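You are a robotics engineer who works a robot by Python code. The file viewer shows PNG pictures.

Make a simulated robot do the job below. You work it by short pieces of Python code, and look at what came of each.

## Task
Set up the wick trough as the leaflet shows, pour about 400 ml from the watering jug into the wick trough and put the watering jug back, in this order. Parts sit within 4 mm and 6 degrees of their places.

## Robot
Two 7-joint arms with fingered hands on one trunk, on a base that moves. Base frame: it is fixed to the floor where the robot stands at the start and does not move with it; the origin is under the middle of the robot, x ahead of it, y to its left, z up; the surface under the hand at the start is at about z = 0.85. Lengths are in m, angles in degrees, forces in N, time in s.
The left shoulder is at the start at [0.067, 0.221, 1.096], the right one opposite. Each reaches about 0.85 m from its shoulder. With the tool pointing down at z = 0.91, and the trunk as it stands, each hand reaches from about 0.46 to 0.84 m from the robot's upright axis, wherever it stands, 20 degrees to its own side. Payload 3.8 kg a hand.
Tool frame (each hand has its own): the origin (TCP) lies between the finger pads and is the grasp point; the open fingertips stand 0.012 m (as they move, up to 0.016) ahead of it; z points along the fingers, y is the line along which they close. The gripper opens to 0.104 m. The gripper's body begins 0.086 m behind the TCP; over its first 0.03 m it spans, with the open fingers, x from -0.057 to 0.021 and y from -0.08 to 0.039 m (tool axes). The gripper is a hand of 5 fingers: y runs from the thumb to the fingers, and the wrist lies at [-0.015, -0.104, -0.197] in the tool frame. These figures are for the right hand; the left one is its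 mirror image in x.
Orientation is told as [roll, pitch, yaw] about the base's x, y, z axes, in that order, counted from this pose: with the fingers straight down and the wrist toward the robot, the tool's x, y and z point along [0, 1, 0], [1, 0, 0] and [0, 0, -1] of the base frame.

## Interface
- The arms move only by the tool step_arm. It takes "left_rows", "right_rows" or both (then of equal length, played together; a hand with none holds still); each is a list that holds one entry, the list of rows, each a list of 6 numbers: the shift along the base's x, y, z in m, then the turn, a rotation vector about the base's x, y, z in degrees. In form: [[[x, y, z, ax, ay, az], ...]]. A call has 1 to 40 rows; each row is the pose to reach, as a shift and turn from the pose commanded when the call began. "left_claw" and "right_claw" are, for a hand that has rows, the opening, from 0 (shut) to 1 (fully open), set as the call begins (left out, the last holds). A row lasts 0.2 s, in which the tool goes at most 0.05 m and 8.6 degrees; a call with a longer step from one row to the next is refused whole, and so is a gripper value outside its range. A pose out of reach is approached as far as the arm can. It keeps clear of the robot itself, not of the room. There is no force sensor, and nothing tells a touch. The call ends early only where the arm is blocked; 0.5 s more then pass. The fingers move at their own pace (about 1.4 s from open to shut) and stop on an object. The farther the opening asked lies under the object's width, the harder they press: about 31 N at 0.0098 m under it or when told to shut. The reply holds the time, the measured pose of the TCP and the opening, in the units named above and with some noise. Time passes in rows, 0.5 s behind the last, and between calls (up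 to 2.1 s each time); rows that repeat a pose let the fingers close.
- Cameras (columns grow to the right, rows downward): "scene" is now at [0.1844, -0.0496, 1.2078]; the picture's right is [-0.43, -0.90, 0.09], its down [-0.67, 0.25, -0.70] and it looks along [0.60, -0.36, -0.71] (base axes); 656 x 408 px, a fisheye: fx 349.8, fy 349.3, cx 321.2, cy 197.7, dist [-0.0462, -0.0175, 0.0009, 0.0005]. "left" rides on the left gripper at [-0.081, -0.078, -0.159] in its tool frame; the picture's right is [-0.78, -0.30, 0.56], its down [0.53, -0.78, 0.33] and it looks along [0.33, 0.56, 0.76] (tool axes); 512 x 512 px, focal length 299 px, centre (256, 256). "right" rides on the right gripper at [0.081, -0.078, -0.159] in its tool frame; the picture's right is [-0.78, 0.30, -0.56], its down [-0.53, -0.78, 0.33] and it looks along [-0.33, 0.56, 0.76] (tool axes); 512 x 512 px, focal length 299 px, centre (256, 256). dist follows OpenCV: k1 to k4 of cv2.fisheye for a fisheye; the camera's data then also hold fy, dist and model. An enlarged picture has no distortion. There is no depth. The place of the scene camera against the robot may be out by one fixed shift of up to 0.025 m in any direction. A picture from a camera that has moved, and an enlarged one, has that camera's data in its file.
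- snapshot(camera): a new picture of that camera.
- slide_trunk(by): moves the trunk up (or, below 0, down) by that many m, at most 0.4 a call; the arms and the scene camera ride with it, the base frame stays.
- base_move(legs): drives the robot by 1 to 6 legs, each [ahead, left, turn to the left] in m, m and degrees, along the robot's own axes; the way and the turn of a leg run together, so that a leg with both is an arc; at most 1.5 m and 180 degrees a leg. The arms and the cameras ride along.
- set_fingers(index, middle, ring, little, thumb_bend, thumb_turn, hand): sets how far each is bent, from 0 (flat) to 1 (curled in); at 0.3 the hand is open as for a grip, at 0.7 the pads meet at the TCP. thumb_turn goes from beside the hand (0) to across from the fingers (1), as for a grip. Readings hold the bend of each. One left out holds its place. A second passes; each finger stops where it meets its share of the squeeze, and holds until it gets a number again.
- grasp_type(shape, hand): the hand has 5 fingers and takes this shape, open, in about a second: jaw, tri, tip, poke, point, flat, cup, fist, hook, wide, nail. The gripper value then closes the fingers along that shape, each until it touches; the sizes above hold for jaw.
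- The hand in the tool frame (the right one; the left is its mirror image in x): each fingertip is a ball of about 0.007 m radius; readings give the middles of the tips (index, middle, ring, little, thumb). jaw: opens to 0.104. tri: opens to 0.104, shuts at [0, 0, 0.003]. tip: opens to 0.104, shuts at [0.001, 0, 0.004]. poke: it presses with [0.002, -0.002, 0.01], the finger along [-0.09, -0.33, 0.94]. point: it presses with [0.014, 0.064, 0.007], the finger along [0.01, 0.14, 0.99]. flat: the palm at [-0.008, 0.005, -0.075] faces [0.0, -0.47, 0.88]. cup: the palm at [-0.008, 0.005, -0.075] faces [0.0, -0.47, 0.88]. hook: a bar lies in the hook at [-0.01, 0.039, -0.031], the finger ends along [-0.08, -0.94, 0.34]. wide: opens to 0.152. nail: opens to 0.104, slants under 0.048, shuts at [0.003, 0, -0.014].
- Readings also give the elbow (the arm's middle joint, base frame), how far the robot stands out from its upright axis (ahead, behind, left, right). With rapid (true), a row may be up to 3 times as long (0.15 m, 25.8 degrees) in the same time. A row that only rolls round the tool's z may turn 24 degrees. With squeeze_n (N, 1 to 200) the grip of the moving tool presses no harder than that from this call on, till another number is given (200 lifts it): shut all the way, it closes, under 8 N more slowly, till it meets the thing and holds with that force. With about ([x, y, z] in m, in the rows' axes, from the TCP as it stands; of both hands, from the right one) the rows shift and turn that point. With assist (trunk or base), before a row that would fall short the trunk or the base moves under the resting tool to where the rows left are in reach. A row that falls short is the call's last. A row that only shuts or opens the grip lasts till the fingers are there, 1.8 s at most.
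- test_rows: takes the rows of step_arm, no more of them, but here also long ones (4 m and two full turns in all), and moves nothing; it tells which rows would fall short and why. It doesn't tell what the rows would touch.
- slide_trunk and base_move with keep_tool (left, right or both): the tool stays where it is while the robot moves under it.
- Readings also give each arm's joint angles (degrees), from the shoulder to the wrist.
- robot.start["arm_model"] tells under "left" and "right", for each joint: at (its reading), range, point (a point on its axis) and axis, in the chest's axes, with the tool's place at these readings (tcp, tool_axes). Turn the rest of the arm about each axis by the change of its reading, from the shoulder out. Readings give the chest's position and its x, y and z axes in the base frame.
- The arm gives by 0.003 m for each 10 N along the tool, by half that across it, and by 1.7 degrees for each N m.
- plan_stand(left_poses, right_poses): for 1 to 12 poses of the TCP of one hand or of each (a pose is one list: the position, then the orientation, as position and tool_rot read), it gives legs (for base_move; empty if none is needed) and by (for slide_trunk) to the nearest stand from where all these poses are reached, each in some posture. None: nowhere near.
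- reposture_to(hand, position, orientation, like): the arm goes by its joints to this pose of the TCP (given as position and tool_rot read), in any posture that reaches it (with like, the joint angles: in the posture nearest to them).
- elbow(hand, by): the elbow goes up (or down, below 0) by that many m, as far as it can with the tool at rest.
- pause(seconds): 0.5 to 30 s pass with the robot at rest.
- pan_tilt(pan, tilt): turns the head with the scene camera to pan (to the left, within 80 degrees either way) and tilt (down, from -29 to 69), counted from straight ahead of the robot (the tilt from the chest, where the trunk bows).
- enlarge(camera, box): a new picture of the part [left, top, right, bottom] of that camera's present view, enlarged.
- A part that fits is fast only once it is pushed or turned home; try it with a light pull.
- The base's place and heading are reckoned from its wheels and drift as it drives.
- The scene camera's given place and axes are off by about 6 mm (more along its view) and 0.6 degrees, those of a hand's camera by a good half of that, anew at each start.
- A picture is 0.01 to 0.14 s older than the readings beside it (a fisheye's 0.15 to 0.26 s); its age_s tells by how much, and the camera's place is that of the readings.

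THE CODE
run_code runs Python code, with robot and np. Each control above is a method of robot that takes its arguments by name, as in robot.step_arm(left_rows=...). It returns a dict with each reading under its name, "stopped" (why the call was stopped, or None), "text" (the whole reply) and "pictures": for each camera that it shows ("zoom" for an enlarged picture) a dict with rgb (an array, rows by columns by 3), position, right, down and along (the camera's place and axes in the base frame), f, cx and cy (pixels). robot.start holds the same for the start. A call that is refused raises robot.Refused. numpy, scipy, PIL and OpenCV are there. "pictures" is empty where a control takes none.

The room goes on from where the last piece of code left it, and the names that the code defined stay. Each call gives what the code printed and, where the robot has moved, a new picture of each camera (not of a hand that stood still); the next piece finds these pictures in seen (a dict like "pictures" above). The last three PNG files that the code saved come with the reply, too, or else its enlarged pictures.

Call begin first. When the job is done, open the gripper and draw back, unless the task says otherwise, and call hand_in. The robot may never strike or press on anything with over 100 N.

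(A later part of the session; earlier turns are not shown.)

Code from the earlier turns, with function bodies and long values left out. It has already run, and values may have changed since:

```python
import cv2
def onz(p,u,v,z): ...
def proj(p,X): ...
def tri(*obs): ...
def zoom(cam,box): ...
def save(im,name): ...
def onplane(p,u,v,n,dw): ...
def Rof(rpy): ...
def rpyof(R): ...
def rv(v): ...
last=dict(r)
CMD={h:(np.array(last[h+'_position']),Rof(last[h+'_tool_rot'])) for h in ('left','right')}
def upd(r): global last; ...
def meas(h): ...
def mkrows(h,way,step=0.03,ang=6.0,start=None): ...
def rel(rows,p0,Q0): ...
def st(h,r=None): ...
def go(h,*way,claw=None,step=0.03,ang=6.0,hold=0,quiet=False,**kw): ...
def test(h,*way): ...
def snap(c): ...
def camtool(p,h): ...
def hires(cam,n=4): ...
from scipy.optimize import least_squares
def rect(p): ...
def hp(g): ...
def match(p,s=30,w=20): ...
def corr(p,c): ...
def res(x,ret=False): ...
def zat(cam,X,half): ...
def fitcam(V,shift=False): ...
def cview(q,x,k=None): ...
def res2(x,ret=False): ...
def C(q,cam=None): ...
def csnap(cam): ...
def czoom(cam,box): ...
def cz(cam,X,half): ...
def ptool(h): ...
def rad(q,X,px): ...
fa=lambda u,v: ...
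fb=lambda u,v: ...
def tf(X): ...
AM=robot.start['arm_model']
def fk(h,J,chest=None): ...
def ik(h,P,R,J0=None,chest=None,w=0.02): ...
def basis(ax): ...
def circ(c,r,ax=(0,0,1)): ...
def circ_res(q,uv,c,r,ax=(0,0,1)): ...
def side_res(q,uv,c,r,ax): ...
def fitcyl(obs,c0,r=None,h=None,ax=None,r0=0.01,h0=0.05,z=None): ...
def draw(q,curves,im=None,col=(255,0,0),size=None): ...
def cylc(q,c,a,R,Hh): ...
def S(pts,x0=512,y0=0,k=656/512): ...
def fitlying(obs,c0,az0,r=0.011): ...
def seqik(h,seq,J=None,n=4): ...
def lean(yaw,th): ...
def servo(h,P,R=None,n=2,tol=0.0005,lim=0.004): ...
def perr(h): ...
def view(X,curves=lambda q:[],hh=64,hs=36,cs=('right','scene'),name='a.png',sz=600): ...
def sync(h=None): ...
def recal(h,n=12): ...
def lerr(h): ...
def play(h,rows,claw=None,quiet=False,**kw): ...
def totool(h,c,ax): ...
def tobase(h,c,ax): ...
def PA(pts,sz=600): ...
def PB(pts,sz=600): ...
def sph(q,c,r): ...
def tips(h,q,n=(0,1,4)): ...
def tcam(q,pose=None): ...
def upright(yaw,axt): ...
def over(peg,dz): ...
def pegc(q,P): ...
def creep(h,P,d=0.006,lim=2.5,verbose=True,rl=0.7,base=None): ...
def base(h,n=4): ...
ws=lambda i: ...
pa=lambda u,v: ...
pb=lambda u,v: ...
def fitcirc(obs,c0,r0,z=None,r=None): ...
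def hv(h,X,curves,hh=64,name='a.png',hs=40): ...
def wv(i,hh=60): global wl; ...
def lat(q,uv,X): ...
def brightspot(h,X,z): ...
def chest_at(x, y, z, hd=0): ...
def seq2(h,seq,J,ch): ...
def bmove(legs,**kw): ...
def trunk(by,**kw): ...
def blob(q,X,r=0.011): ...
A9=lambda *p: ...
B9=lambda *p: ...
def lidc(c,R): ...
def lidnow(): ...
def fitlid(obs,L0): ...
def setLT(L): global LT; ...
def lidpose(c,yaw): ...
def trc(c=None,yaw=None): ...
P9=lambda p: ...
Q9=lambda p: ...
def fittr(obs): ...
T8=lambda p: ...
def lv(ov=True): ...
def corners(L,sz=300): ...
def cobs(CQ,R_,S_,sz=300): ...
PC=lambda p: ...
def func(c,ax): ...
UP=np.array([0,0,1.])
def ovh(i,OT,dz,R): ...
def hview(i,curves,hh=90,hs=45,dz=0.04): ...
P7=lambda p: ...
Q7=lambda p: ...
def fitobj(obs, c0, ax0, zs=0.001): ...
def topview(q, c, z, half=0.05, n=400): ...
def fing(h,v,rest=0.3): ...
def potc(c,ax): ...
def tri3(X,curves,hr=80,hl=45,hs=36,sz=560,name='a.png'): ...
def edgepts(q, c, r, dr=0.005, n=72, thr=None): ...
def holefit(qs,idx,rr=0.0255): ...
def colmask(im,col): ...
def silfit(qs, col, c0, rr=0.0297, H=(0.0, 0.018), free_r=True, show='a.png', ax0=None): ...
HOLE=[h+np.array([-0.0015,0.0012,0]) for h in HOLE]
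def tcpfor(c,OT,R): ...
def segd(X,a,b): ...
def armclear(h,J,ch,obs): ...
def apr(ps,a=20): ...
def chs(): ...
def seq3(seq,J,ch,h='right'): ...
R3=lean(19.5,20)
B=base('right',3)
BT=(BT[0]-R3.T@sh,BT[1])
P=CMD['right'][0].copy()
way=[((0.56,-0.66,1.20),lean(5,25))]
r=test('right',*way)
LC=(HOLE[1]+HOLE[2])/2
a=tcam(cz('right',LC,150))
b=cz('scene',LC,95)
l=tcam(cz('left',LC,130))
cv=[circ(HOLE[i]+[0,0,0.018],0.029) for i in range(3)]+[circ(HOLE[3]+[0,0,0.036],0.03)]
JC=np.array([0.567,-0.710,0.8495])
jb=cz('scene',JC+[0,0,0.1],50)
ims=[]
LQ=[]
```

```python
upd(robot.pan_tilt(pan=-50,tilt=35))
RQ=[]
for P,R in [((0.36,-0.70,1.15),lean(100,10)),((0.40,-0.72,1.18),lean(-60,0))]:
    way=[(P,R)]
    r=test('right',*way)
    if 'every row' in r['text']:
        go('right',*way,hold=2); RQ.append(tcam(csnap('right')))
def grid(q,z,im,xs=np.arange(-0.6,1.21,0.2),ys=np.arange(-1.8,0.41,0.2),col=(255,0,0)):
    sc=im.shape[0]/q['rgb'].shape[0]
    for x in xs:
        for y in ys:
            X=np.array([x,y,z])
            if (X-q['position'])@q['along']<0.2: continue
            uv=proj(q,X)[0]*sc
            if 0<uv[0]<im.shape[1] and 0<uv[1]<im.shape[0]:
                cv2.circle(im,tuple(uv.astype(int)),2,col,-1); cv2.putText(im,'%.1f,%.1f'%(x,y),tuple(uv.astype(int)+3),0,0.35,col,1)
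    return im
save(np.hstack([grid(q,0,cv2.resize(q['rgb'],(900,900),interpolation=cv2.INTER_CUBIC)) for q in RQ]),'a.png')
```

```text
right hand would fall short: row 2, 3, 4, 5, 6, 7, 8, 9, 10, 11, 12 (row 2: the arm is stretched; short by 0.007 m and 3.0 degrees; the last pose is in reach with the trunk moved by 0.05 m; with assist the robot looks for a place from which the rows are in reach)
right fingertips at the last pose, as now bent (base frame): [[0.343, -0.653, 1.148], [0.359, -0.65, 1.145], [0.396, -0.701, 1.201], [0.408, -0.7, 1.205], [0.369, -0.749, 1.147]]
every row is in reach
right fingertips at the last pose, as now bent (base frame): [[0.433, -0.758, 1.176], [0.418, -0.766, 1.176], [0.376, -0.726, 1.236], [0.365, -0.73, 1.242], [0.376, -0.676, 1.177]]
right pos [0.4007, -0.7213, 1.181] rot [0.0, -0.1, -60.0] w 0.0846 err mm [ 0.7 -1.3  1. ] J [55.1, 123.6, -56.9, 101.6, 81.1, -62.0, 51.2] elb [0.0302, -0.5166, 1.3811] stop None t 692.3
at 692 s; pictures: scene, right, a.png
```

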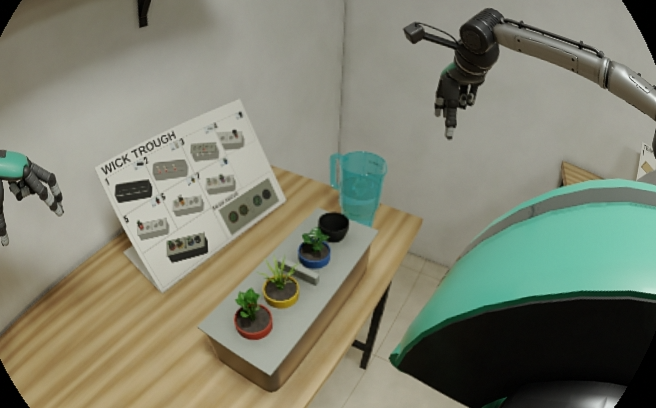

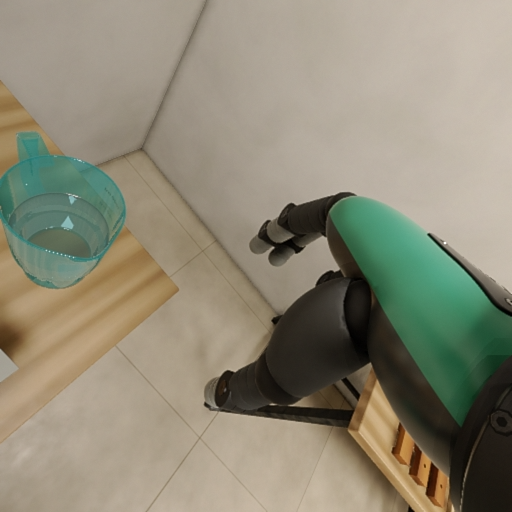

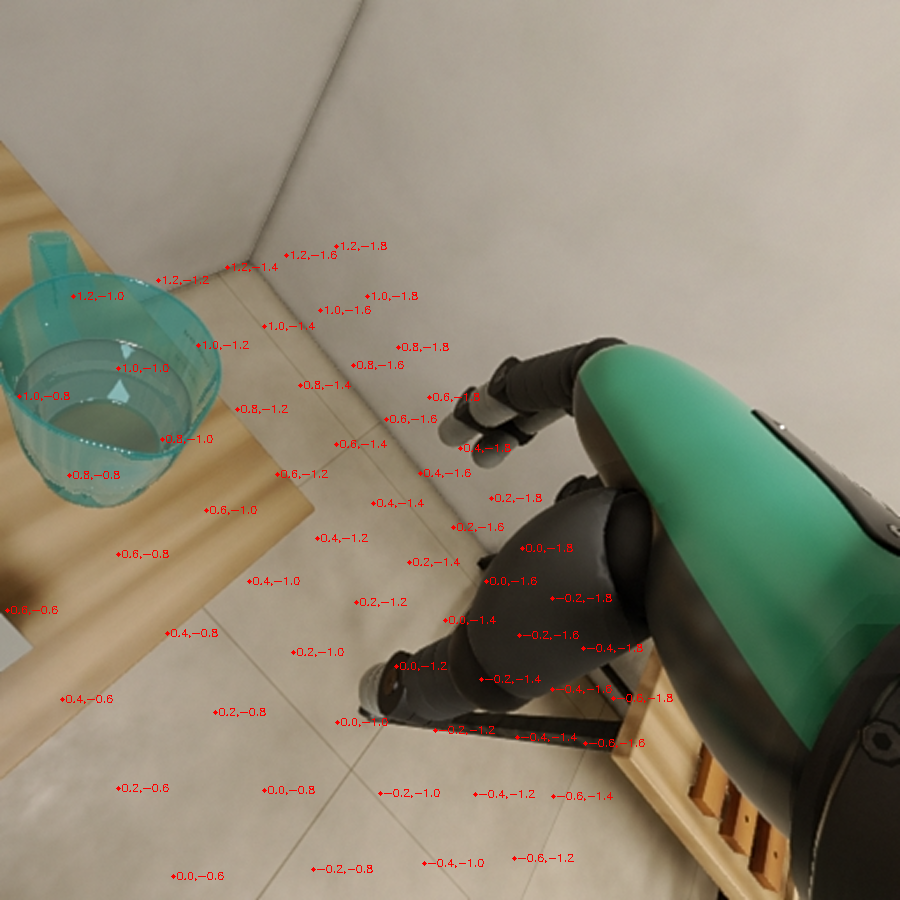

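```python
way=[((0.40,-0.62,1.14),lean(20,10)),((0.33,-0.58,1.10),lean(125,0))]
r=test('right',*way)
if 'every row' in r['text']:
    go('right',*way,hold=2); q=tcam(csnap('right'))
    im=cv2.resize(q['rgb'],(1024,1024),interpolation=cv2.INTER_CUBIC)
    grid(q,0,im,xs=np.arange(-0.2,0.81,0.1),ys=np.arange(-0.9,0.41,0.1))
    save(im,'a.png')
```

```text
right hand would fall short: row 23 (row 23: joint 2, 5, 7 at its end (1 is at the shoulder); short by 0.001 m and 20.0 degrees; another posture of the arm reaches the last pose; with assist the robot looks for a place from which the rows are in reach)
right fingertips at the last pose, as now bent (base frame): [[0.295, -0.545, 1.096], [0.309, -0.535, 1.096], [0.355, -0.571, 1.156], [0.365, -0.566, 1.162], [0.359, -0.621, 1.097]]
at 692 s; pictures: scene
```

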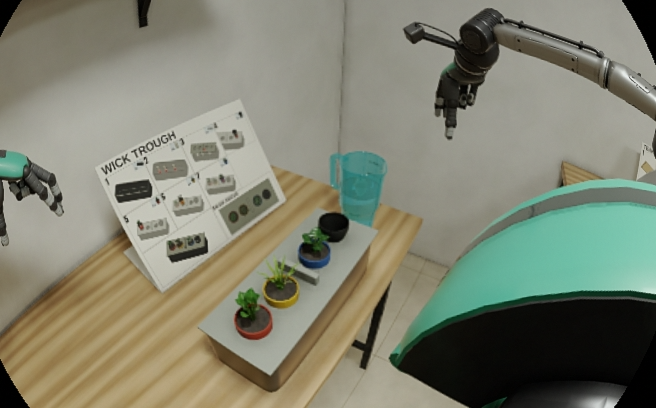

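```python
way=[((0.42,-0.62,1.14),lean(20,10)),((0.40,-0.56,1.12),lean(95,0))]
r=test('right',*way)
if 'every row' in r['text']:
    go('right',*way,hold=2); q=tcam(csnap('right'))
    im=cv2.resize(q['rgb'],(1024,1024),interpolation=cv2.INTER_CUBIC)
    grid(q,0,im,xs=np.arange(-0.2,0.81,0.1),ys=np.arange(-0.9,0.41,0.1))
    save(im,'a.png')
```

```text
every row is in reach
right fingertips at the last pose, as now bent (base frame): [[0.388, -0.512, 1.116], [0.405, -0.51, 1.116], [0.426, -0.564, 1.176], [0.437, -0.565, 1.182], [0.405, -0.609, 1.117]]
right pos [0.4001, -0.5599, 1.1209] rot [-0.1, 0.1, 95.0] w 0.0846 err mm [0.1 0.1 0.9] J [80.1, 99.6, -75.0, 85.0, 127.5, -104.3, -103.4] elb [0.1127, -0.5519, 1.2968] stop None t 698.4
at 698 s; pictures: scene, right, a.png
```

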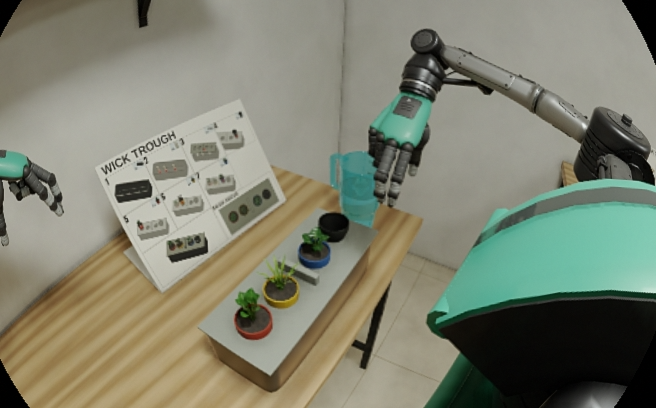

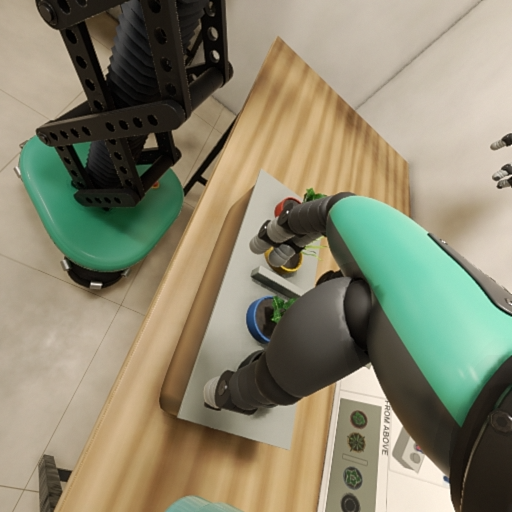

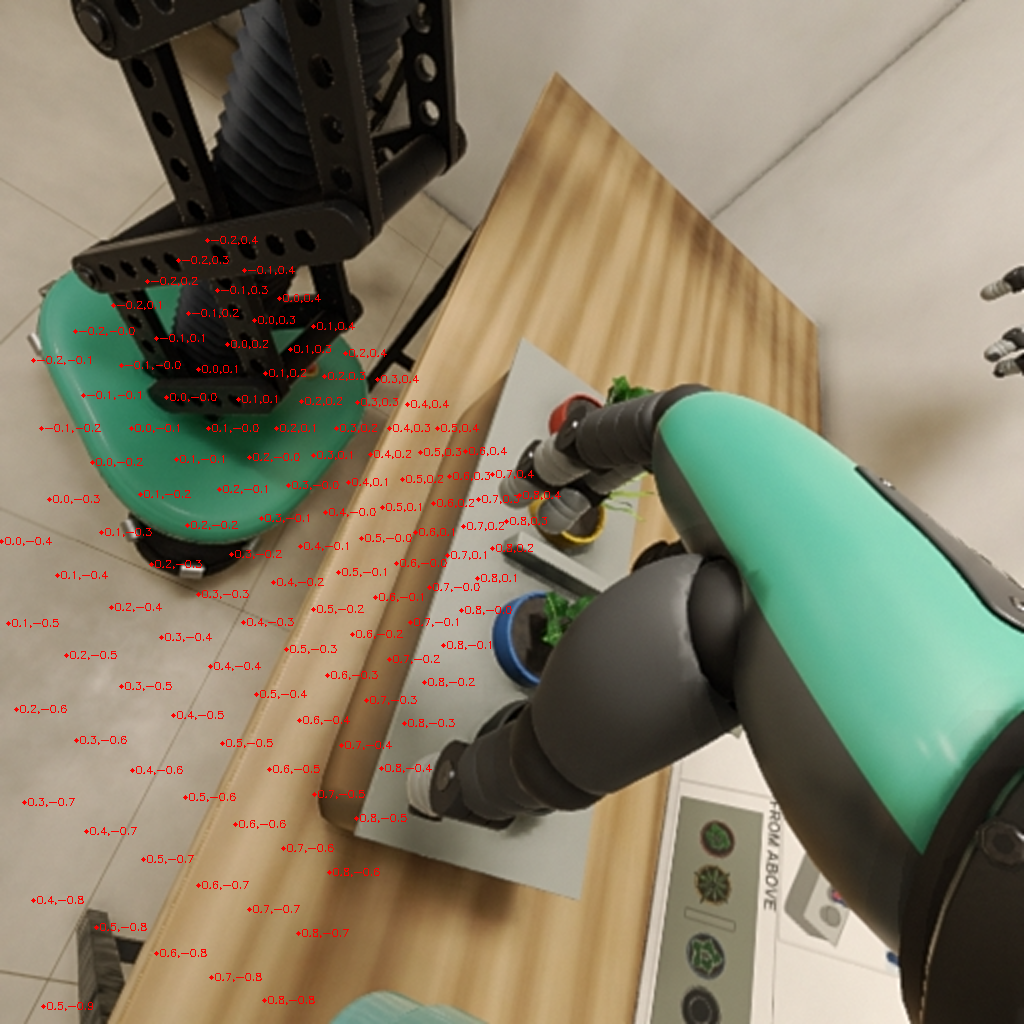

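```python
import time
def Rj(az,th=0):   # jug axes as columns: spout, left, up
    return rv([0,0,az])@rv([0,th,0])
def hand_inv(beta,zg,dz=0.0,pitch=0):
    # tool pose in the jug frame; tool x down, tool y toward spout turned by -beta
    y=rv([0,0,-beta])@[1,0,0.]; z=rv([0,0,-beta])@[0,-1,0.]; x=np.cross(y,z); R=np.c_[x,y,z]@rv([0,pitch,0])
    return np.array([0,0,zg])+R[:,2]*dz,R
LIP=np.array([0.068,0,0.181])
FUN=HOLE[3]+[0,0,0.036]
def path(HJ,gam,az0=172):
    out=[]
    def add(c,R): out.append((c+R@HJ[0],R@HJ[1]))
    R0_=Rj(az0); add(JC-R0_@HJ[1][:,2]*0.12,R0_); add(JC-R0_@HJ[1][:,2]*0.06,R0_); add(JC,R0_); add(JC+[0,0,0.06],R0_)
    for az in np.linspace(az0,gam,5)[1:]: add(JC+[0,0,0.1],Rj(az))
    for th in (15,30,45,60,78):
        R=Rj(gam,th); L=FUN+[0,0,0.035+max(0,45-th)*0.0022]-Rj(gam)[:,0]*(0.01+max(0,45-th)*0.001); add(L-R@LIP,R)
    return out
rng=np.random.default_rng(0); rg=np.array(AM['right']['range'])
def trypath(ps,ch,seeds):
    best=None
    for J0 in seeds:
        J,e,m=ik('right',*ps[2],J0,ch)
        if e>1: continue
        Js={2:J}; ee=e; mm=m
        for idx in (range(1,-1,-1),range(3,len(ps))):
            Jc=J
            for i in idx:
                Jn,e,m=ik('right',*ps[i],Jc,ch); ee=max(ee,e,(np.abs(Jn-Jc).max()>55)*50); mm=min(mm,m); Js[i]=Jc=Jn
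                if ee>3: break
            if ee>3: break
        if ee<=3 and (best is None or mm>best[0]): best=(mm,Js)
    return best
seeds=[np.array([80,90,-80,80,a,b,c],float) for a,b,c in [(120,-80,-130),(120,-80,130),(-60,80,50),(-60,80,-50),(150,-80,-160),(-30,80,0)]]+[np.array([0,50,0,80,a,b,c],float) for a,b,c in [(60,-80,-130),(60,-80,130),(-100,80,50),(-100,80,-50)]]
t0=time.time()
HJ=hand_inv(20,0.05)
for bx,by,hd,z in [(0.12,-0.6,0,1.2),(0.05,-0.62,0,1.2),(0.12,-0.5,-20,1.2),(0.15,-0.65,10,1.2),(0.1,-0.6,0,1.1),(0.12,-0.45,-30,1.15)]:
    ch=chest_at(bx,by,z,hd); b=trypath(path(HJ,100),ch,seeds)
    print((bx,by,hd,z),None if b is None else (b[0],[b[1][i].round().tolist() for i in (0,2,7,10,12)]),round(time.time()-t0))
```

```text
(0.12, -0.6, 0, 1.2) None 7
(0.05, -0.62, 0, 1.2) (6.1, [[40.0, 54.0, -56.0, 69.0, -23.0, 89.0, -22.0], [48.0, 39.0, -59.0, 62.0, -28.0, 81.0, -18.0], [15.0, 44.0, -41.0, 128.0, -32.0, -29.0, -21.0], [28.0, 47.0, -60.0, 130.0, -26.0, -49.0, -62.0], [46.0, 47.0, -65.0, 138.0, -9.0, -72.0, -98.0]]) 16
(0.12, -0.5, -20, 1.2) (2.4, [[69.0, 35.0, -96.0, 39.0, -10.0, 111.0, -33.0], [61.0, 24.0, -72.0, 42.0, -28.0, 101.0, -22.0], [21.0, 53.0, -46.0, 126.0, -21.0, -9.0, -23.0], [37.0, 58.0, -69.0, 132.0, -22.0, -28.0, -59.0], [59.0, 60.0, -77.0, 142.0, -2.0, -49.0, -96.0]]) 24
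(0.15, -0.65, 10, 1.2) None 29
(0.1, -0.6, 0, 1.1) None 35
(0.12, -0.45, -30, 1.15) None 37
at 698 s; pictures: none, as the robot has not moved
```

```python
def path2(HJ,gam,az0=172):
    out=[]
    def add(c,R): out.append((c+R@HJ[0],R@HJ[1]))
    R0_=Rj(az0); add(JC-R0_@HJ[1][:,2]*0.11,R0_); add(JC-R0_@HJ[1][:,2]*0.06,R0_); add(JC,R0_); add(JC+[0,0,0.08],R0_); add(JC+[0.03,0.03,0.13],Rj(gam))
    for th in (15,30,45,60,78):
        R=Rj(gam,th); L=FUN+[0,0,0.035+max(0,45-th)*0.0022]-Rj(gam)[:,0]*(0.01+max(0,45-th)*0.001); add(L-R@LIP,R)
    return out
seeds=[np.array(s,float) for s in [(48,39,-59,62,-28,81,-18),(48,39,-59,62,150,-81,160),(48,39,-59,62,150,-81,-160)]]
t0=time.time()
for beta in (20,35):
  HJ=hand_inv(beta,0.06)
  for bx,by,hd,z in [(0.12,-0.6,0,1.2),(0.16,-0.65,0,1.2),(0.16,-0.65,15,1.2),(0.16,-0.65,0,1.12),(0.18,-0.7,10,1.15)]:
    ch=chest_at(bx,by,z,hd)
    for sd in seeds[:2]:
        b=trypath(path2(HJ,172),ch,[sd])
        print(beta,(bx,by,hd,z),None if b is None else (b[0],[b[1][i].round().astype(int).tolist() for i in (0,2,7,9)]))
```

```text
20 (0.12, -0.6, 0, 1.2) (31.1, [[31, 68, -55, 86, -17, 84, -27], [39, 53, -57, 83, -24, 75, -19], [55, 34, -60, 80, -46, 57, -37], [59, 39, -57, 93, -58, 49, -50]])
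20 (0.12, -0.6, 0, 1.2) (0.0, [[15, 60, -31, 86, 151, -87, 161], [35, 51, -50, 83, 152, -76, 163], [58, 36, -65, 80, 139, -55, 140], [63, 41, -62, 93, 126, -46, 128]])
20 (0.16, -0.65, 0, 1.2) (37.6, [[26, 72, -56, 100, -16, 73, -30], [35, 55, -59, 95, -25, 64, -20], [54, 34, -63, 90, -50, 48, -32], [60, 38, -63, 101, -65, 40, -41]])
20 (0.16, -0.65, 0, 1.2) (0.0, [[6, 63, -29, 100, 151, -77, 160], [31, 54, -53, 95, 152, -65, 163], [60, 36, -71, 90, 138, -44, 143], [67, 41, -71, 101, 123, -35, 135]])
20 (0.16, -0.65, 15, 1.2) (26.5, [[19, 93, -68, 107, 6, 72, -55], [26, 78, -62, 106, -2, 59, -41], [50, 58, -64, 104, -35, 36, -41], [58, 64, -65, 115, -54, 27, -44]])
20 (0.16, -0.65, 15, 1.2) (0.0, [[-40, 55, 16, 107, 149, -79, 158], [-10, 60, -14, 106, 151, -64, 160], [43, 56, -56, 104, 138, -38, 144], [51, 62, -56, 115, 120, -30, 139]])
20 (0.16, -0.65, 0, 1.12) (24.5, [[33, 86, -54, 116, -7, 69, -29], [40, 66, -54, 112, -21, 58, -13], [65, 40, -63, 103, -52, 44, -18], [74, 42, -62, 110, -67, 40, -26]])
20 (0.16, -0.65, 0, 1.12) None
20 (0.18, -0.7, 10, 1.15) (16.1, [[22, 95, -60, 123, 4, 61, -48], [28, 73, -54, 119, -13, 47, -27], [61, 48, -68, 110, -52, 31, -19], [74, 52, -71, 118, -75, 26, -17]])
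20 (0.18, -0.7, 10, 1.15) None
35 (0.12, -0.6, 0, 1.2) (35.8, [[16, 79, -52, 104, -3, 63, -41], [29, 61, -53, 97, -17, 55, -25], [44, 35, -55, 87, -39, 44, -47], [47, 36, -50, 92, -48, 43, -66]])
35 (0.12, -0.6, 0, 1.2) (0.0, [[-15, 60, -7, 104, 151, -68, 160], [18, 55, -39, 97, 152, -57, 162], [44, 35, -55, 87, 141, -44, 133], [47, 36, -50, 92, 132, -43, 114]])
35 (0.16, -0.65, 0, 1.2) (25.4, [[10, 81, -51, 115, -2, 54, -46], [24, 61, -54, 107, -18, 45, -27], [43, 34, -59, 95, -44, 34, -44], [46, 35, -55, 100, -54, 34, -61]])
35 (0.16, -0.65, 0, 1.2) (0.0, [[-23, 60, -7, 115, 149, -60, 158], [15, 56, -42, 107, 151, -47, 161], [45, 35, -61, 95, 140, -33, 134], [48, 36, -57, 100, 130, -32, 117]])
35 (0.16, -0.65, 15, 1.2) (14.7, [[16, 98, -76, 121, 24, 60, -76], [23, 83, -66, 116, 19, 45, -61], [41, 58, -63, 108, -9, 24, -70], [45, 61, -59, 114, -21, 20, -84]])
35 (0.16, -0.65, 15, 1.2) (1.1, [[-53, 42, 23, 121, 144, -65, 156], [-27, 54, -2, 116, 149, -48, 158], [23, 49, -41, 108, 139, -29, 134], [28, 52, -37, 114, 128, -28, 120]])
35 (0.16, -0.65, 0, 1.12) (12.4, [[20, 99, -54, 131, 12, 52, -51], [26, 71, -45, 124, -16, 39, -20], [54, 40, -59, 109, -51, 28, -25], [60, 40, -55, 111, -61, 29, -41]])
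35 (0.16, -0.65, 0, 1.12) None
35 (0.18, -0.7, 10, 1.15) (5.2, [[9, 102, -60, 136, 26, 49, -76], [13, 77, -46, 129, 4, 30, -46], [53, 48, -67, 114, -35, 13, -42], [64, 51, -70, 118, -49, 11, -51]])
35 (0.18, -0.7, 10, 1.15) None
at 698 s; pictures: none, as the robot has not moved
```

```python
wl=[((0.55,0.26,1.2),[0,0,-85])]
r2=test('left',*wl)
if 'every row' in r2['text']: go('left',*wl,hold=1)
wr=[((0.42,-0.50,1.15),lean(20,20))]
r2=test('right',*wr)
if 'every row' in r2['text']: go('right',*wr,hold=1)
r=bmove([[0.015,-0.56,0]])
upd(robot.pan_tilt(pan=-5,tilt=45)); st('left'); st('right'); print(last['chest position'])
```

```text
every row is in reach
left fingertips at the last pose, as now bent (base frame): [[0.545, 0.204, 1.195], [0.562, 0.205, 1.195], [0.574, 0.269, 1.254], [0.585, 0.271, 1.261], [0.545, 0.318, 1.197]]
left pos [0.5503, 0.2592, 1.1979] rot [0.0, -0.3, -85.1] w 0.0964 err mm [ 0.3 -0.8 -2.1] J [82.1, 69.4, -60.5, 91.5, 120.1, -92.2, -57.7] elb [0.261, 0.4458, 1.2837] stop None t 701.4
every row is in reach
right fingertips at the last pose, as now bent (base frame): [[0.464, -0.474, 1.149], [0.469, -0.489, 1.144], [0.429, -0.542, 1.194], [0.431, -0.554, 1.196], [0.374, -0.516, 1.148]]
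right pos [0.4222, -0.4994, 1.1505] rot [19.8, 0.0, 19.8] w 0.0846 err mm [2.2 0.6 0.5] J [77.6, 117.1, -73.8, 107.5, 131.7, -67.7, -28.3] elb [0.0312, -0.537, 1.3192] stop None t 704.5
[ 0.117  -0.0359 -0.1   ] -> [0.1282, -0.6034, -0.4] None [0.502, 0.377, 0.552, 0.632]
left pos [0.5671, -0.3098, 1.199] rot [-0.1, 0.1, -85.5] w 0.0964 err mm [0.2 1.6 0.5] J [85.6, 69.8, -64.4, 91.3, 121.2, -91.8, -57.9] elb [0.2776, -0.1199, 1.2829] stop None t 710.3
right pos [0.4339, -1.068, 1.1509] rot [19.8, 0.0, 19.7] w 0.0846 err mm [-0.2  0.4 -0.5] J [77.6, 117.0, -73.8, 107.4, 131.7, -67.7, -28.4] elb [0.0426, -1.1, 1.3219] stop None t 710.3
[0.1074, -0.6061, 1.2854]
at 710 s; pictures: scene, right, left
```

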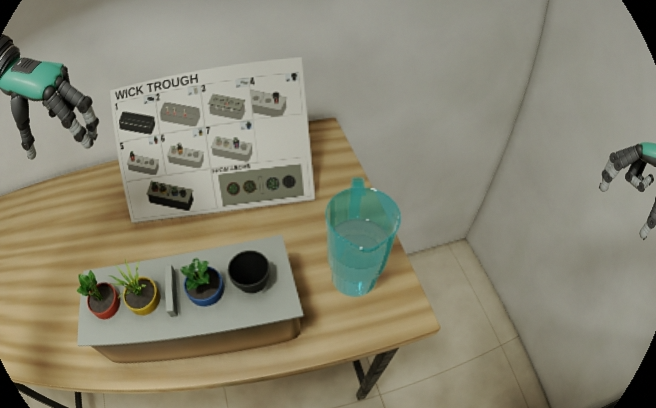

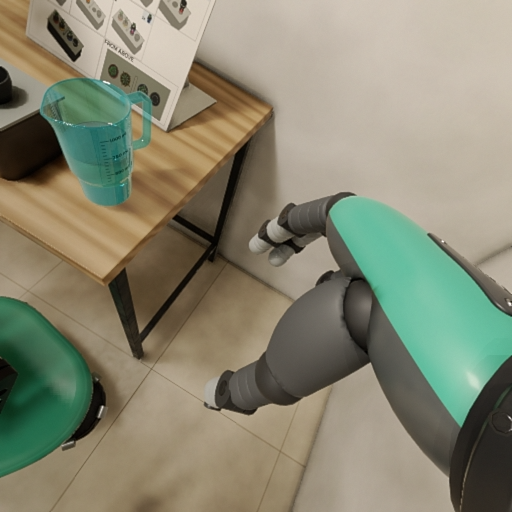

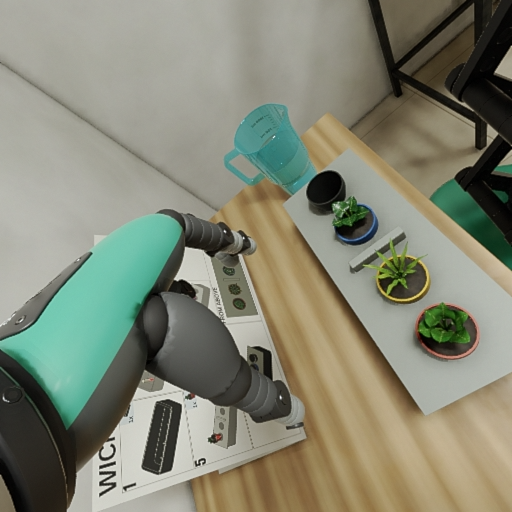

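```python
r=trunk(-0.07,keep_tool='left')
upd(robot.grasp_type(shape='wide',hand='right')); sync()
HJ=hand_inv(20,0.06); RI=Rj(172)@HJ[1]; print(rpyof(RI))
P=np.array([0.52,-1.0,1.12])
J,e,m=ik('right',P,RI,np.array([31,68,-55,86,-17,84,-27.]),chs()); print(J.round(),e,m, fk('right',J,chs())[2][3])
st('right')
# joint-space preview
Jc=np.array(last['right_joint angles'])
for f in np.linspace(0,1,9):
    p,Q,pts=fk('right',Jc+(J-Jc)*f,chs()); print(p.round(2),pts[3].round(2),pts[5].round(2))
```

```text
None [0.1215, -0.6061, 1.2145] [-0.286, 0.17]
[-90.   0. 152.]
[ 46.  83. -48.  71.  -6. 113.  -9.] 0.0 2.0 [ 0.2122 -1.1146  1.1817]
right pos [0.4344, -1.0676, 1.0814] rot [19.8, 0.0, 19.7] w 0.1482 err mm [0.2 0.2 0.6] J [75.1, 120.6, -71.1, 109.1, 135.6, -66.3, -31.4] elb [0.0445, -1.0961, 1.2618] stop None t 713.0
[ 0.43 -1.07  1.08] [ 0.04 -1.09  1.26] [ 0.36 -1.18  1.26]
[ 0.52 -1.16  1.08] [ 0.07 -1.1   1.26] [ 0.39 -1.19  1.26]
[ 0.59 -1.23  1.13] [ 0.09 -1.11  1.26] [ 0.41 -1.19  1.25]
[ 0.65 -1.25  1.2 ] [ 0.12 -1.11  1.25] [ 0.43 -1.2   1.24]
[ 0.68 -1.22  1.26] [ 0.14 -1.12  1.24] [ 0.46 -1.21  1.23]
[ 0.68 -1.15  1.29] [ 0.16 -1.12  1.23] [ 0.48 -1.21  1.21]
[ 0.65 -1.07  1.26] [ 0.18 -1.12  1.22] [ 0.49 -1.22  1.19]
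[ 0.59 -1.02  1.2 ] [ 0.2  -1.12  1.2 ] [ 0.51 -1.22  1.16]
[ 0.52 -1.    1.12] [ 0.21 -1.11  1.18] [ 0.52 -1.22  1.14]
at 713 s; pictures: scene, right
```

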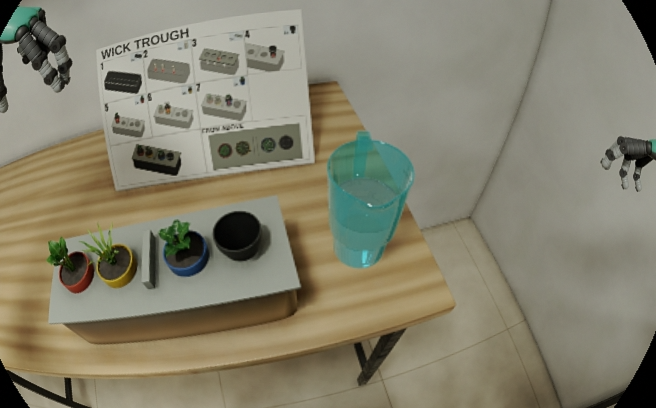

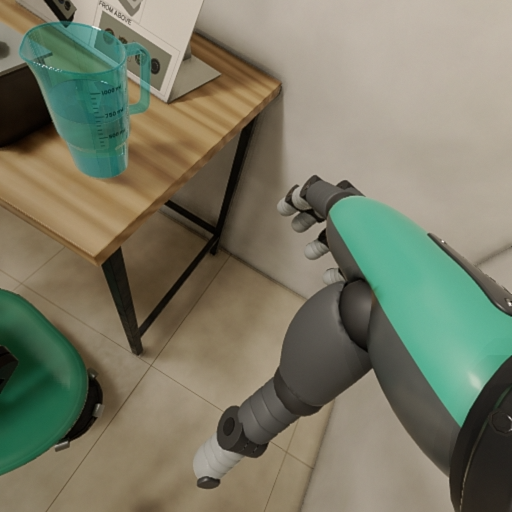

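```python
R45=Rj(172)@hand_inv(50,0.06)[1]; P=np.array([0.56,-1.02,1.10])
J,e,m=ik('right',P,R45,np.array([31,68,-55,86,-17,84,-27.]),chs()); print(J.round(),e,m,rpyof(R45))
try:
    r=upd(robot.reposture_to(hand='right',position=P.tolist(),orientation=[float(v) for v in rpyof(R45)],like=[float(v) for v in J])); sync(); st('right')
except robot.Refused as ex: print('refused',ex)
```

```text
[ 38. 100. -58.  87.  14.  82. -24.] 0.0 32.8 [-90.   0. 122.]
right pos [0.5592, -1.0202, 1.1009] rot [-90.0, 0.1, 122.0] w 0.152 err mm [-0.2  0.3  0.7] J [39.8, 99.2, -60.1, 87.0, 13.0, 81.9, -23.9] elb [0.1576, -1.118, 1.2434] stop None t 716.8
at 717 s; pictures: scene, right
```

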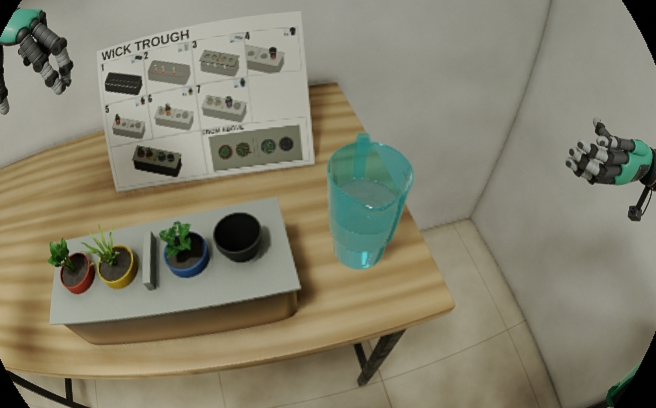

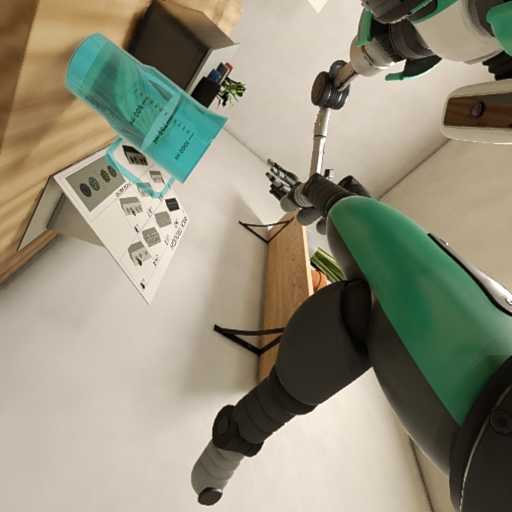

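```python
R30=Rj(172)@hand_inv(30,0.06)[1]
way=[((0.54,-0.89,1.04),R30)]
r=test('right',*way)
if 'every row' in r['text']: go('right',*way,step=0.02,hold=3)
a=tcam(cz('right',JC+[0.015,0,0.09],125)); b=cz('scene',JC+[0,0,0.1],80); l=tcam(cz('left',JC+[0,0,0.1],62))
def sideview(q,c,az,w=(-0.11,0.08),hh=(-0.01,0.195),ppm=4500):
    es=np.array([np.cos(np.radians(az)),np.sin(np.radians(az)),0]); u=np.arange(w[1],w[0],-1/ppm); v=np.arange(hh[1],hh[0],-1/ppm)
    X=c+u[None,:,None]*es+v[:,None,None]*UP; uv=proj(q,X.reshape(-1,3)).reshape(len(v),len(u),2).astype(np.float32)-.5
    im=cv2.remap(q['rgb'],uv[...,0],uv[...,1],cv2.INTER_CUBIC)
    for k in np.arange(np.ceil(hh[0]*100),hh[1]*100,1):
        y=int((hh[1]-k/100)*ppm); cv2.line(im,(0,y),(12,y),(255,0,0),1); cv2.putText(im,str(int(k*10)),(14,y+4),0,0.35,(255,0,0),1)
    for k in np.arange(np.ceil(w[0]*100),w[1]*100,1):
        x=int((w[1]-k/100)*ppm); cv2.line(im,(x,0),(x,12),(255,0,0),1); cv2.putText(im,str(int(k*10)),(x-10,24),0,0.35,(255,0,0),1)
    return im
print(a['position'],a['rgb'].shape)
save(sideview(a,JC,172),'a.png'); save(np.hstack([cv2.resize(b['rgb'],(800,800),interpolation=cv2.INTER_CUBIC),cv2.resize(l['rgb'],(800,800),interpolation=cv2.INTER_CUBIC)]),'b.png')
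```

```text
every row is in reach
right fingertips at the last pose, as now bent (base frame): [[0.467, -0.85, 1.034], [0.467, -0.849, 1.051], [0.464, -0.851, 1.068], [0.457, -0.871, 1.085], [0.598, -0.953, 1.039]]
right pos [0.5402, -0.888, 1.0397] rot [-90.0, 0.0, 142.0] w 0.152 err mm [ 0.2  2.  -0.3] J [38.7, 85.6, -57.8, 93.1, -2.0, 82.5, -23.2] elb [0.1978, -1.118, 1.1858] stop None t 719.1
[ 0.5057 -1.0583  0.9639] (512, 512, 3)
at 719 s; pictures: scene, right, a.png, b.png
```

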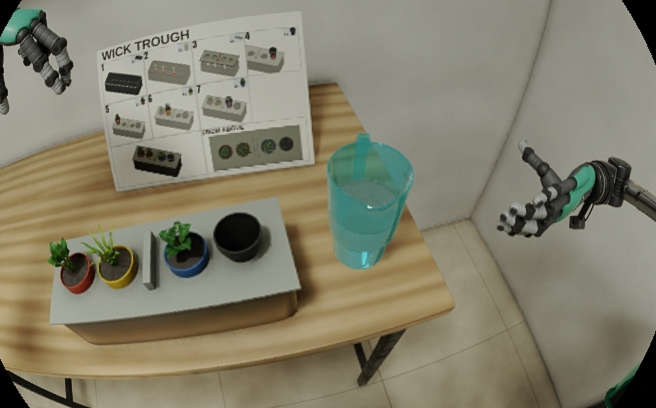

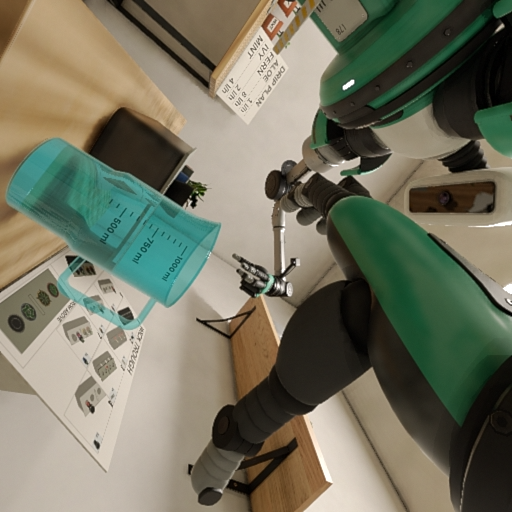

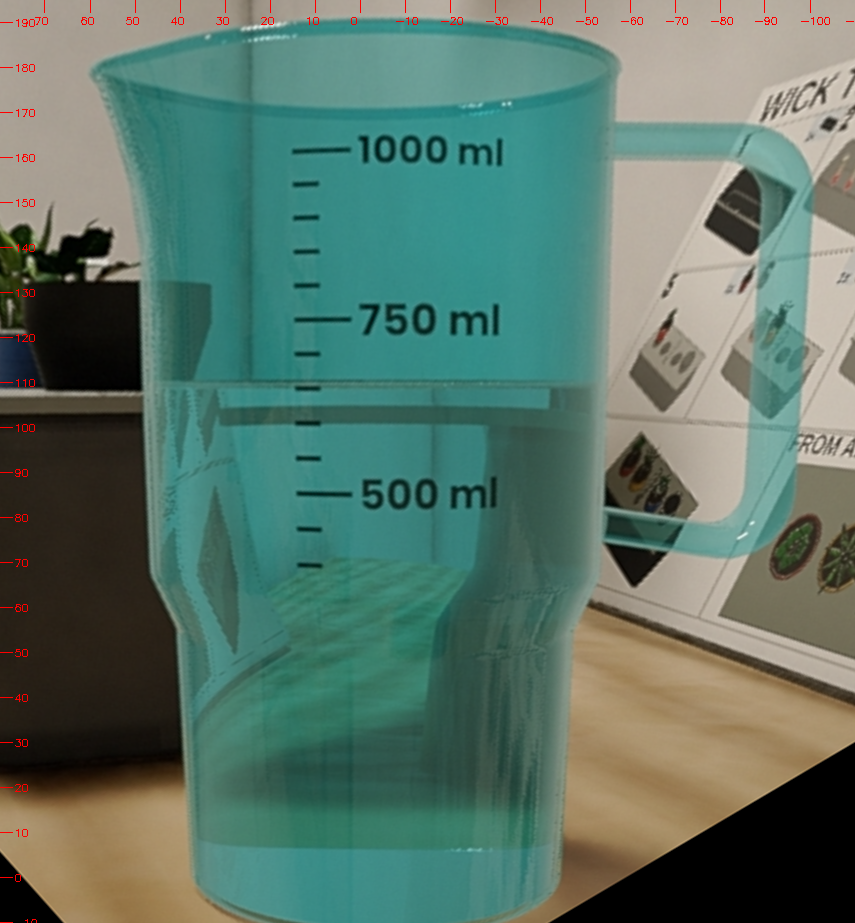

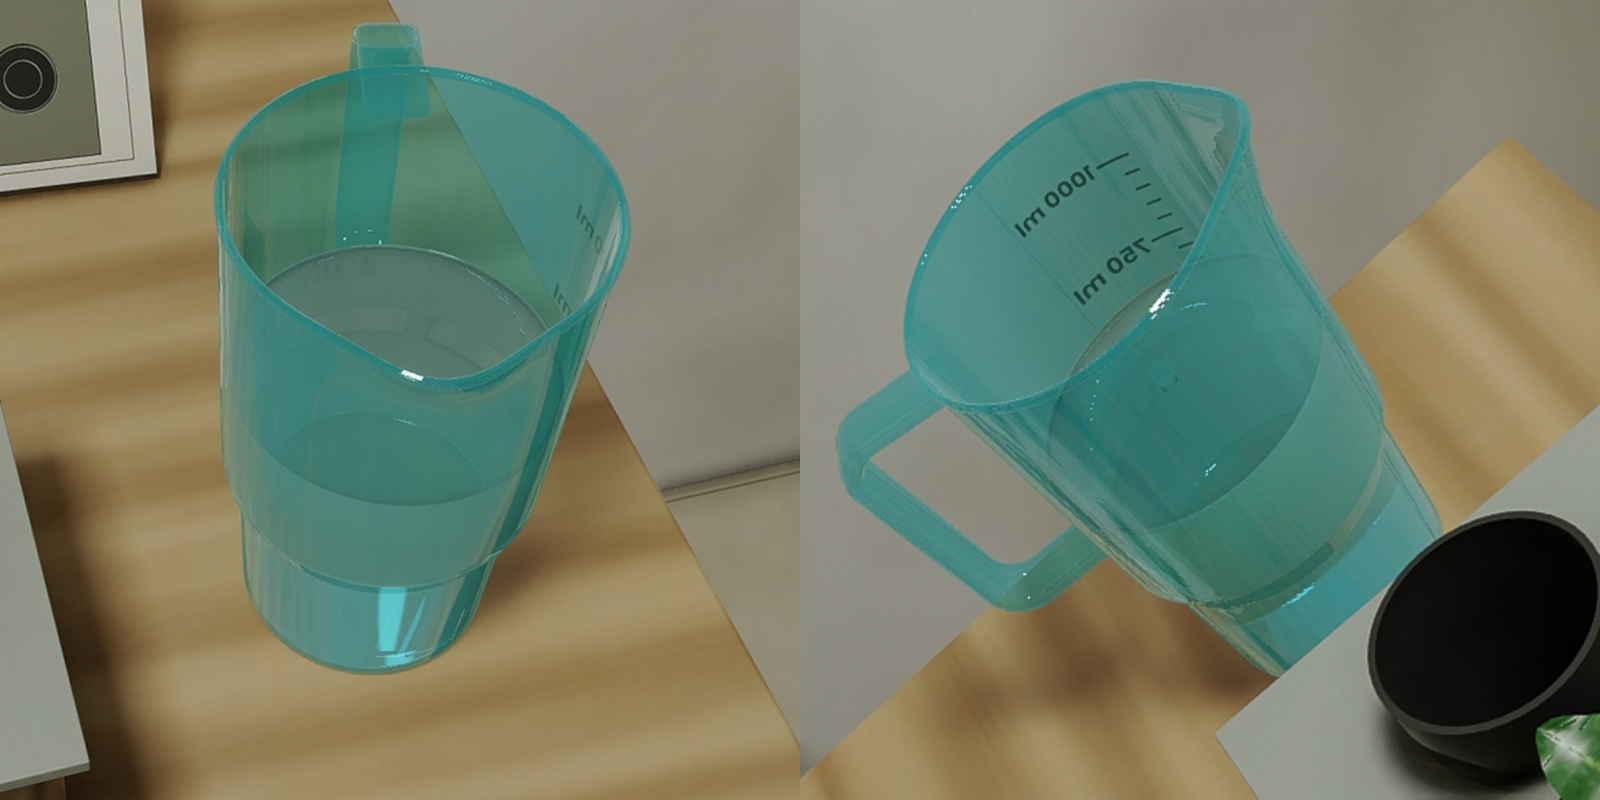

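```python
JP=dict(rb=0.0408,H=0.180,rt=0.054,lip=0.0635,hr=0.0965)
def jugpts(P=JP):
    ph=np.radians(np.arange(0,361,4.)); d=np.degrees((ph+np.pi)%(2*np.pi)-np.pi)
    def ring(r,z,b=0): rr=r+b*np.exp(-(d/17.)**2); return np.c_[rr*np.cos(ph),rr*np.sin(ph),z+0*ph]
    hp_=np.array([[-0.053,0.168],[-0.082,0.168],[-0.092,0.165],[-P['hr'],0.157],[-P['hr']+0.003,0.083],[-P['hr']+0.007,0.075],[-0.08,0.072],[-0.05,0.075]])
    return [ring(P['rb'],0.001),ring(0.0436,0.055),ring(0.0495,0.067),ring(P['rt'],P['H'],P['lip']-P['rt'])]+[np.c_[hp_[:,0],np.full(len(hp_),s*0.0095),hp_[:,1]] for s in (-1,1)]
def jugc(c,R,P=JP): return [c+p@R.T for p in jugpts(P)]
def tealmask(im):
    im=cv2.GaussianBlur(im,(0,0),0.7).astype(float); r,g,b=im[...,0],im[...,1],im[...,2]
    return (g>1.17*r)&(b>0.62*g)&(g>45)
DIRS=np.c_[np.cos(np.arange(72)*np.pi/36),np.sin(np.arange(72)*np.pi/36)]
def jugsupport(q,c,R,pad=0.012):
    m=cv2.morphologyEx(tealmask(q['rgb']).astype(np.uint8),cv2.MORPH_OPEN,np.ones((2,2),np.uint8))
    uv=proj(q,np.vstack(jugc(c,R))); mm=np.zeros_like(m); cv2.fillConvexPoly(mm,cv2.convexHull(uv.astype(np.int32)),1)
    k=int(pad*q['f']/np.linalg.norm(c-q['position']))*2+1; m&=cv2.dilate(mm,np.ones((k,k),np.uint8))
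    v,u=np.nonzero(m); return (np.c_[u+.5,v+.5]@DIRS.T).max(0)+0.5
def jugfit(qs,c0,R0_,mode='table',shape=False,show='a.png',sz=600,w=None):
    S=[jugsupport(q,c0,R0_) for q in qs]; w=w or [1]*len(qs)
    def un(x):
        P=dict(JP)
        if shape:
            for k,d in zip(JP,x[6:]): P[k]=JP[k]+d
        R=rv(np.degrees(x[3:6]))@R0_; piv=np.array([0,0,0.09])
        return c0+R0_@piv+x[:3]-R@piv,R,P
    def f(x):
        c,R,P=un(x); M=np.vstack(jugc(c,R,P)); out=[]
        for q,s,ww in zip(qs,S,w): out.append(ww*((proj(q,M)@DIRS.T).max(0)-s)*np.linalg.norm(c0+R0_[:,2]*.09-q['position'])/q['f']*1000)
        return np.r_[np.concatenate(out),x[6:]*200]
    def f2(x):
        x=x.copy()
        if mode=='table': x[2:5]=0
        return f(x)
    s=least_squares(f2,np.zeros(11),loss='cauchy',f_scale=0.7,x_scale=[.001]*3+[.01]*3+[.001]*5); x=s.x.copy()
    if mode=='table': x[2:5]=0
    c,R,P=un(x); print('jug',c.round(4),'az',round(np.degrees(np.arctan2(R[1,1],R[0,1]))-90,1)%360,'tilt',round(np.degrees(np.arctan2(-R[2,0],R[2,2])),1),'side',round(np.degrees(np.arcsin(R[2,1])),1),'d',(x[:3]*1000).round(1),'res',[np.median(abs(v)).round(2) for v in s.fun[:-5].reshape(len(qs),-1)],{k:round(v,4) for k,v in P.items()} if shape else '')
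    if show: save(np.hstack([draw(q,jugc(c,R,P),cv2.resize(q['rgb'],(sz,sz),interpolation=cv2.INTER_CUBIC)) for q in qs]),show)
    return c,R,P
JC=np.array([0.5705,-0.7105,0.8495])
c,R,P=jugfit([a,b,l],JC,Rj(172),shape=True)
F=[tcam(cz('right',FUN,30)),tcam(cz('left',FUN,40)),cz('scene',FUN,42)]
save(np.hstack([draw(q,[circ(FUN,0.03)],cv2.resize(q['rgb'],(600,600),interpolation=cv2.INTER_CUBIC)) for q in F]),'b.png')
```

```text
jug [ 0.5677 -0.7125  0.8495] az 176.2 tilt -0.0 side 0.0 d [-2.8 -2.   0. ] res [np.float64(0.67), np.float64(0.28), np.float64(1.46)] {'rb': np.float64(0.0384), 'H': np.float64(0.1789), 'rt': np.float64(0.0534), 'lip': np.float64(0.0601), 'hr': np.float64(0.0969)}
at 719 s; pictures: a.png, b.png
```

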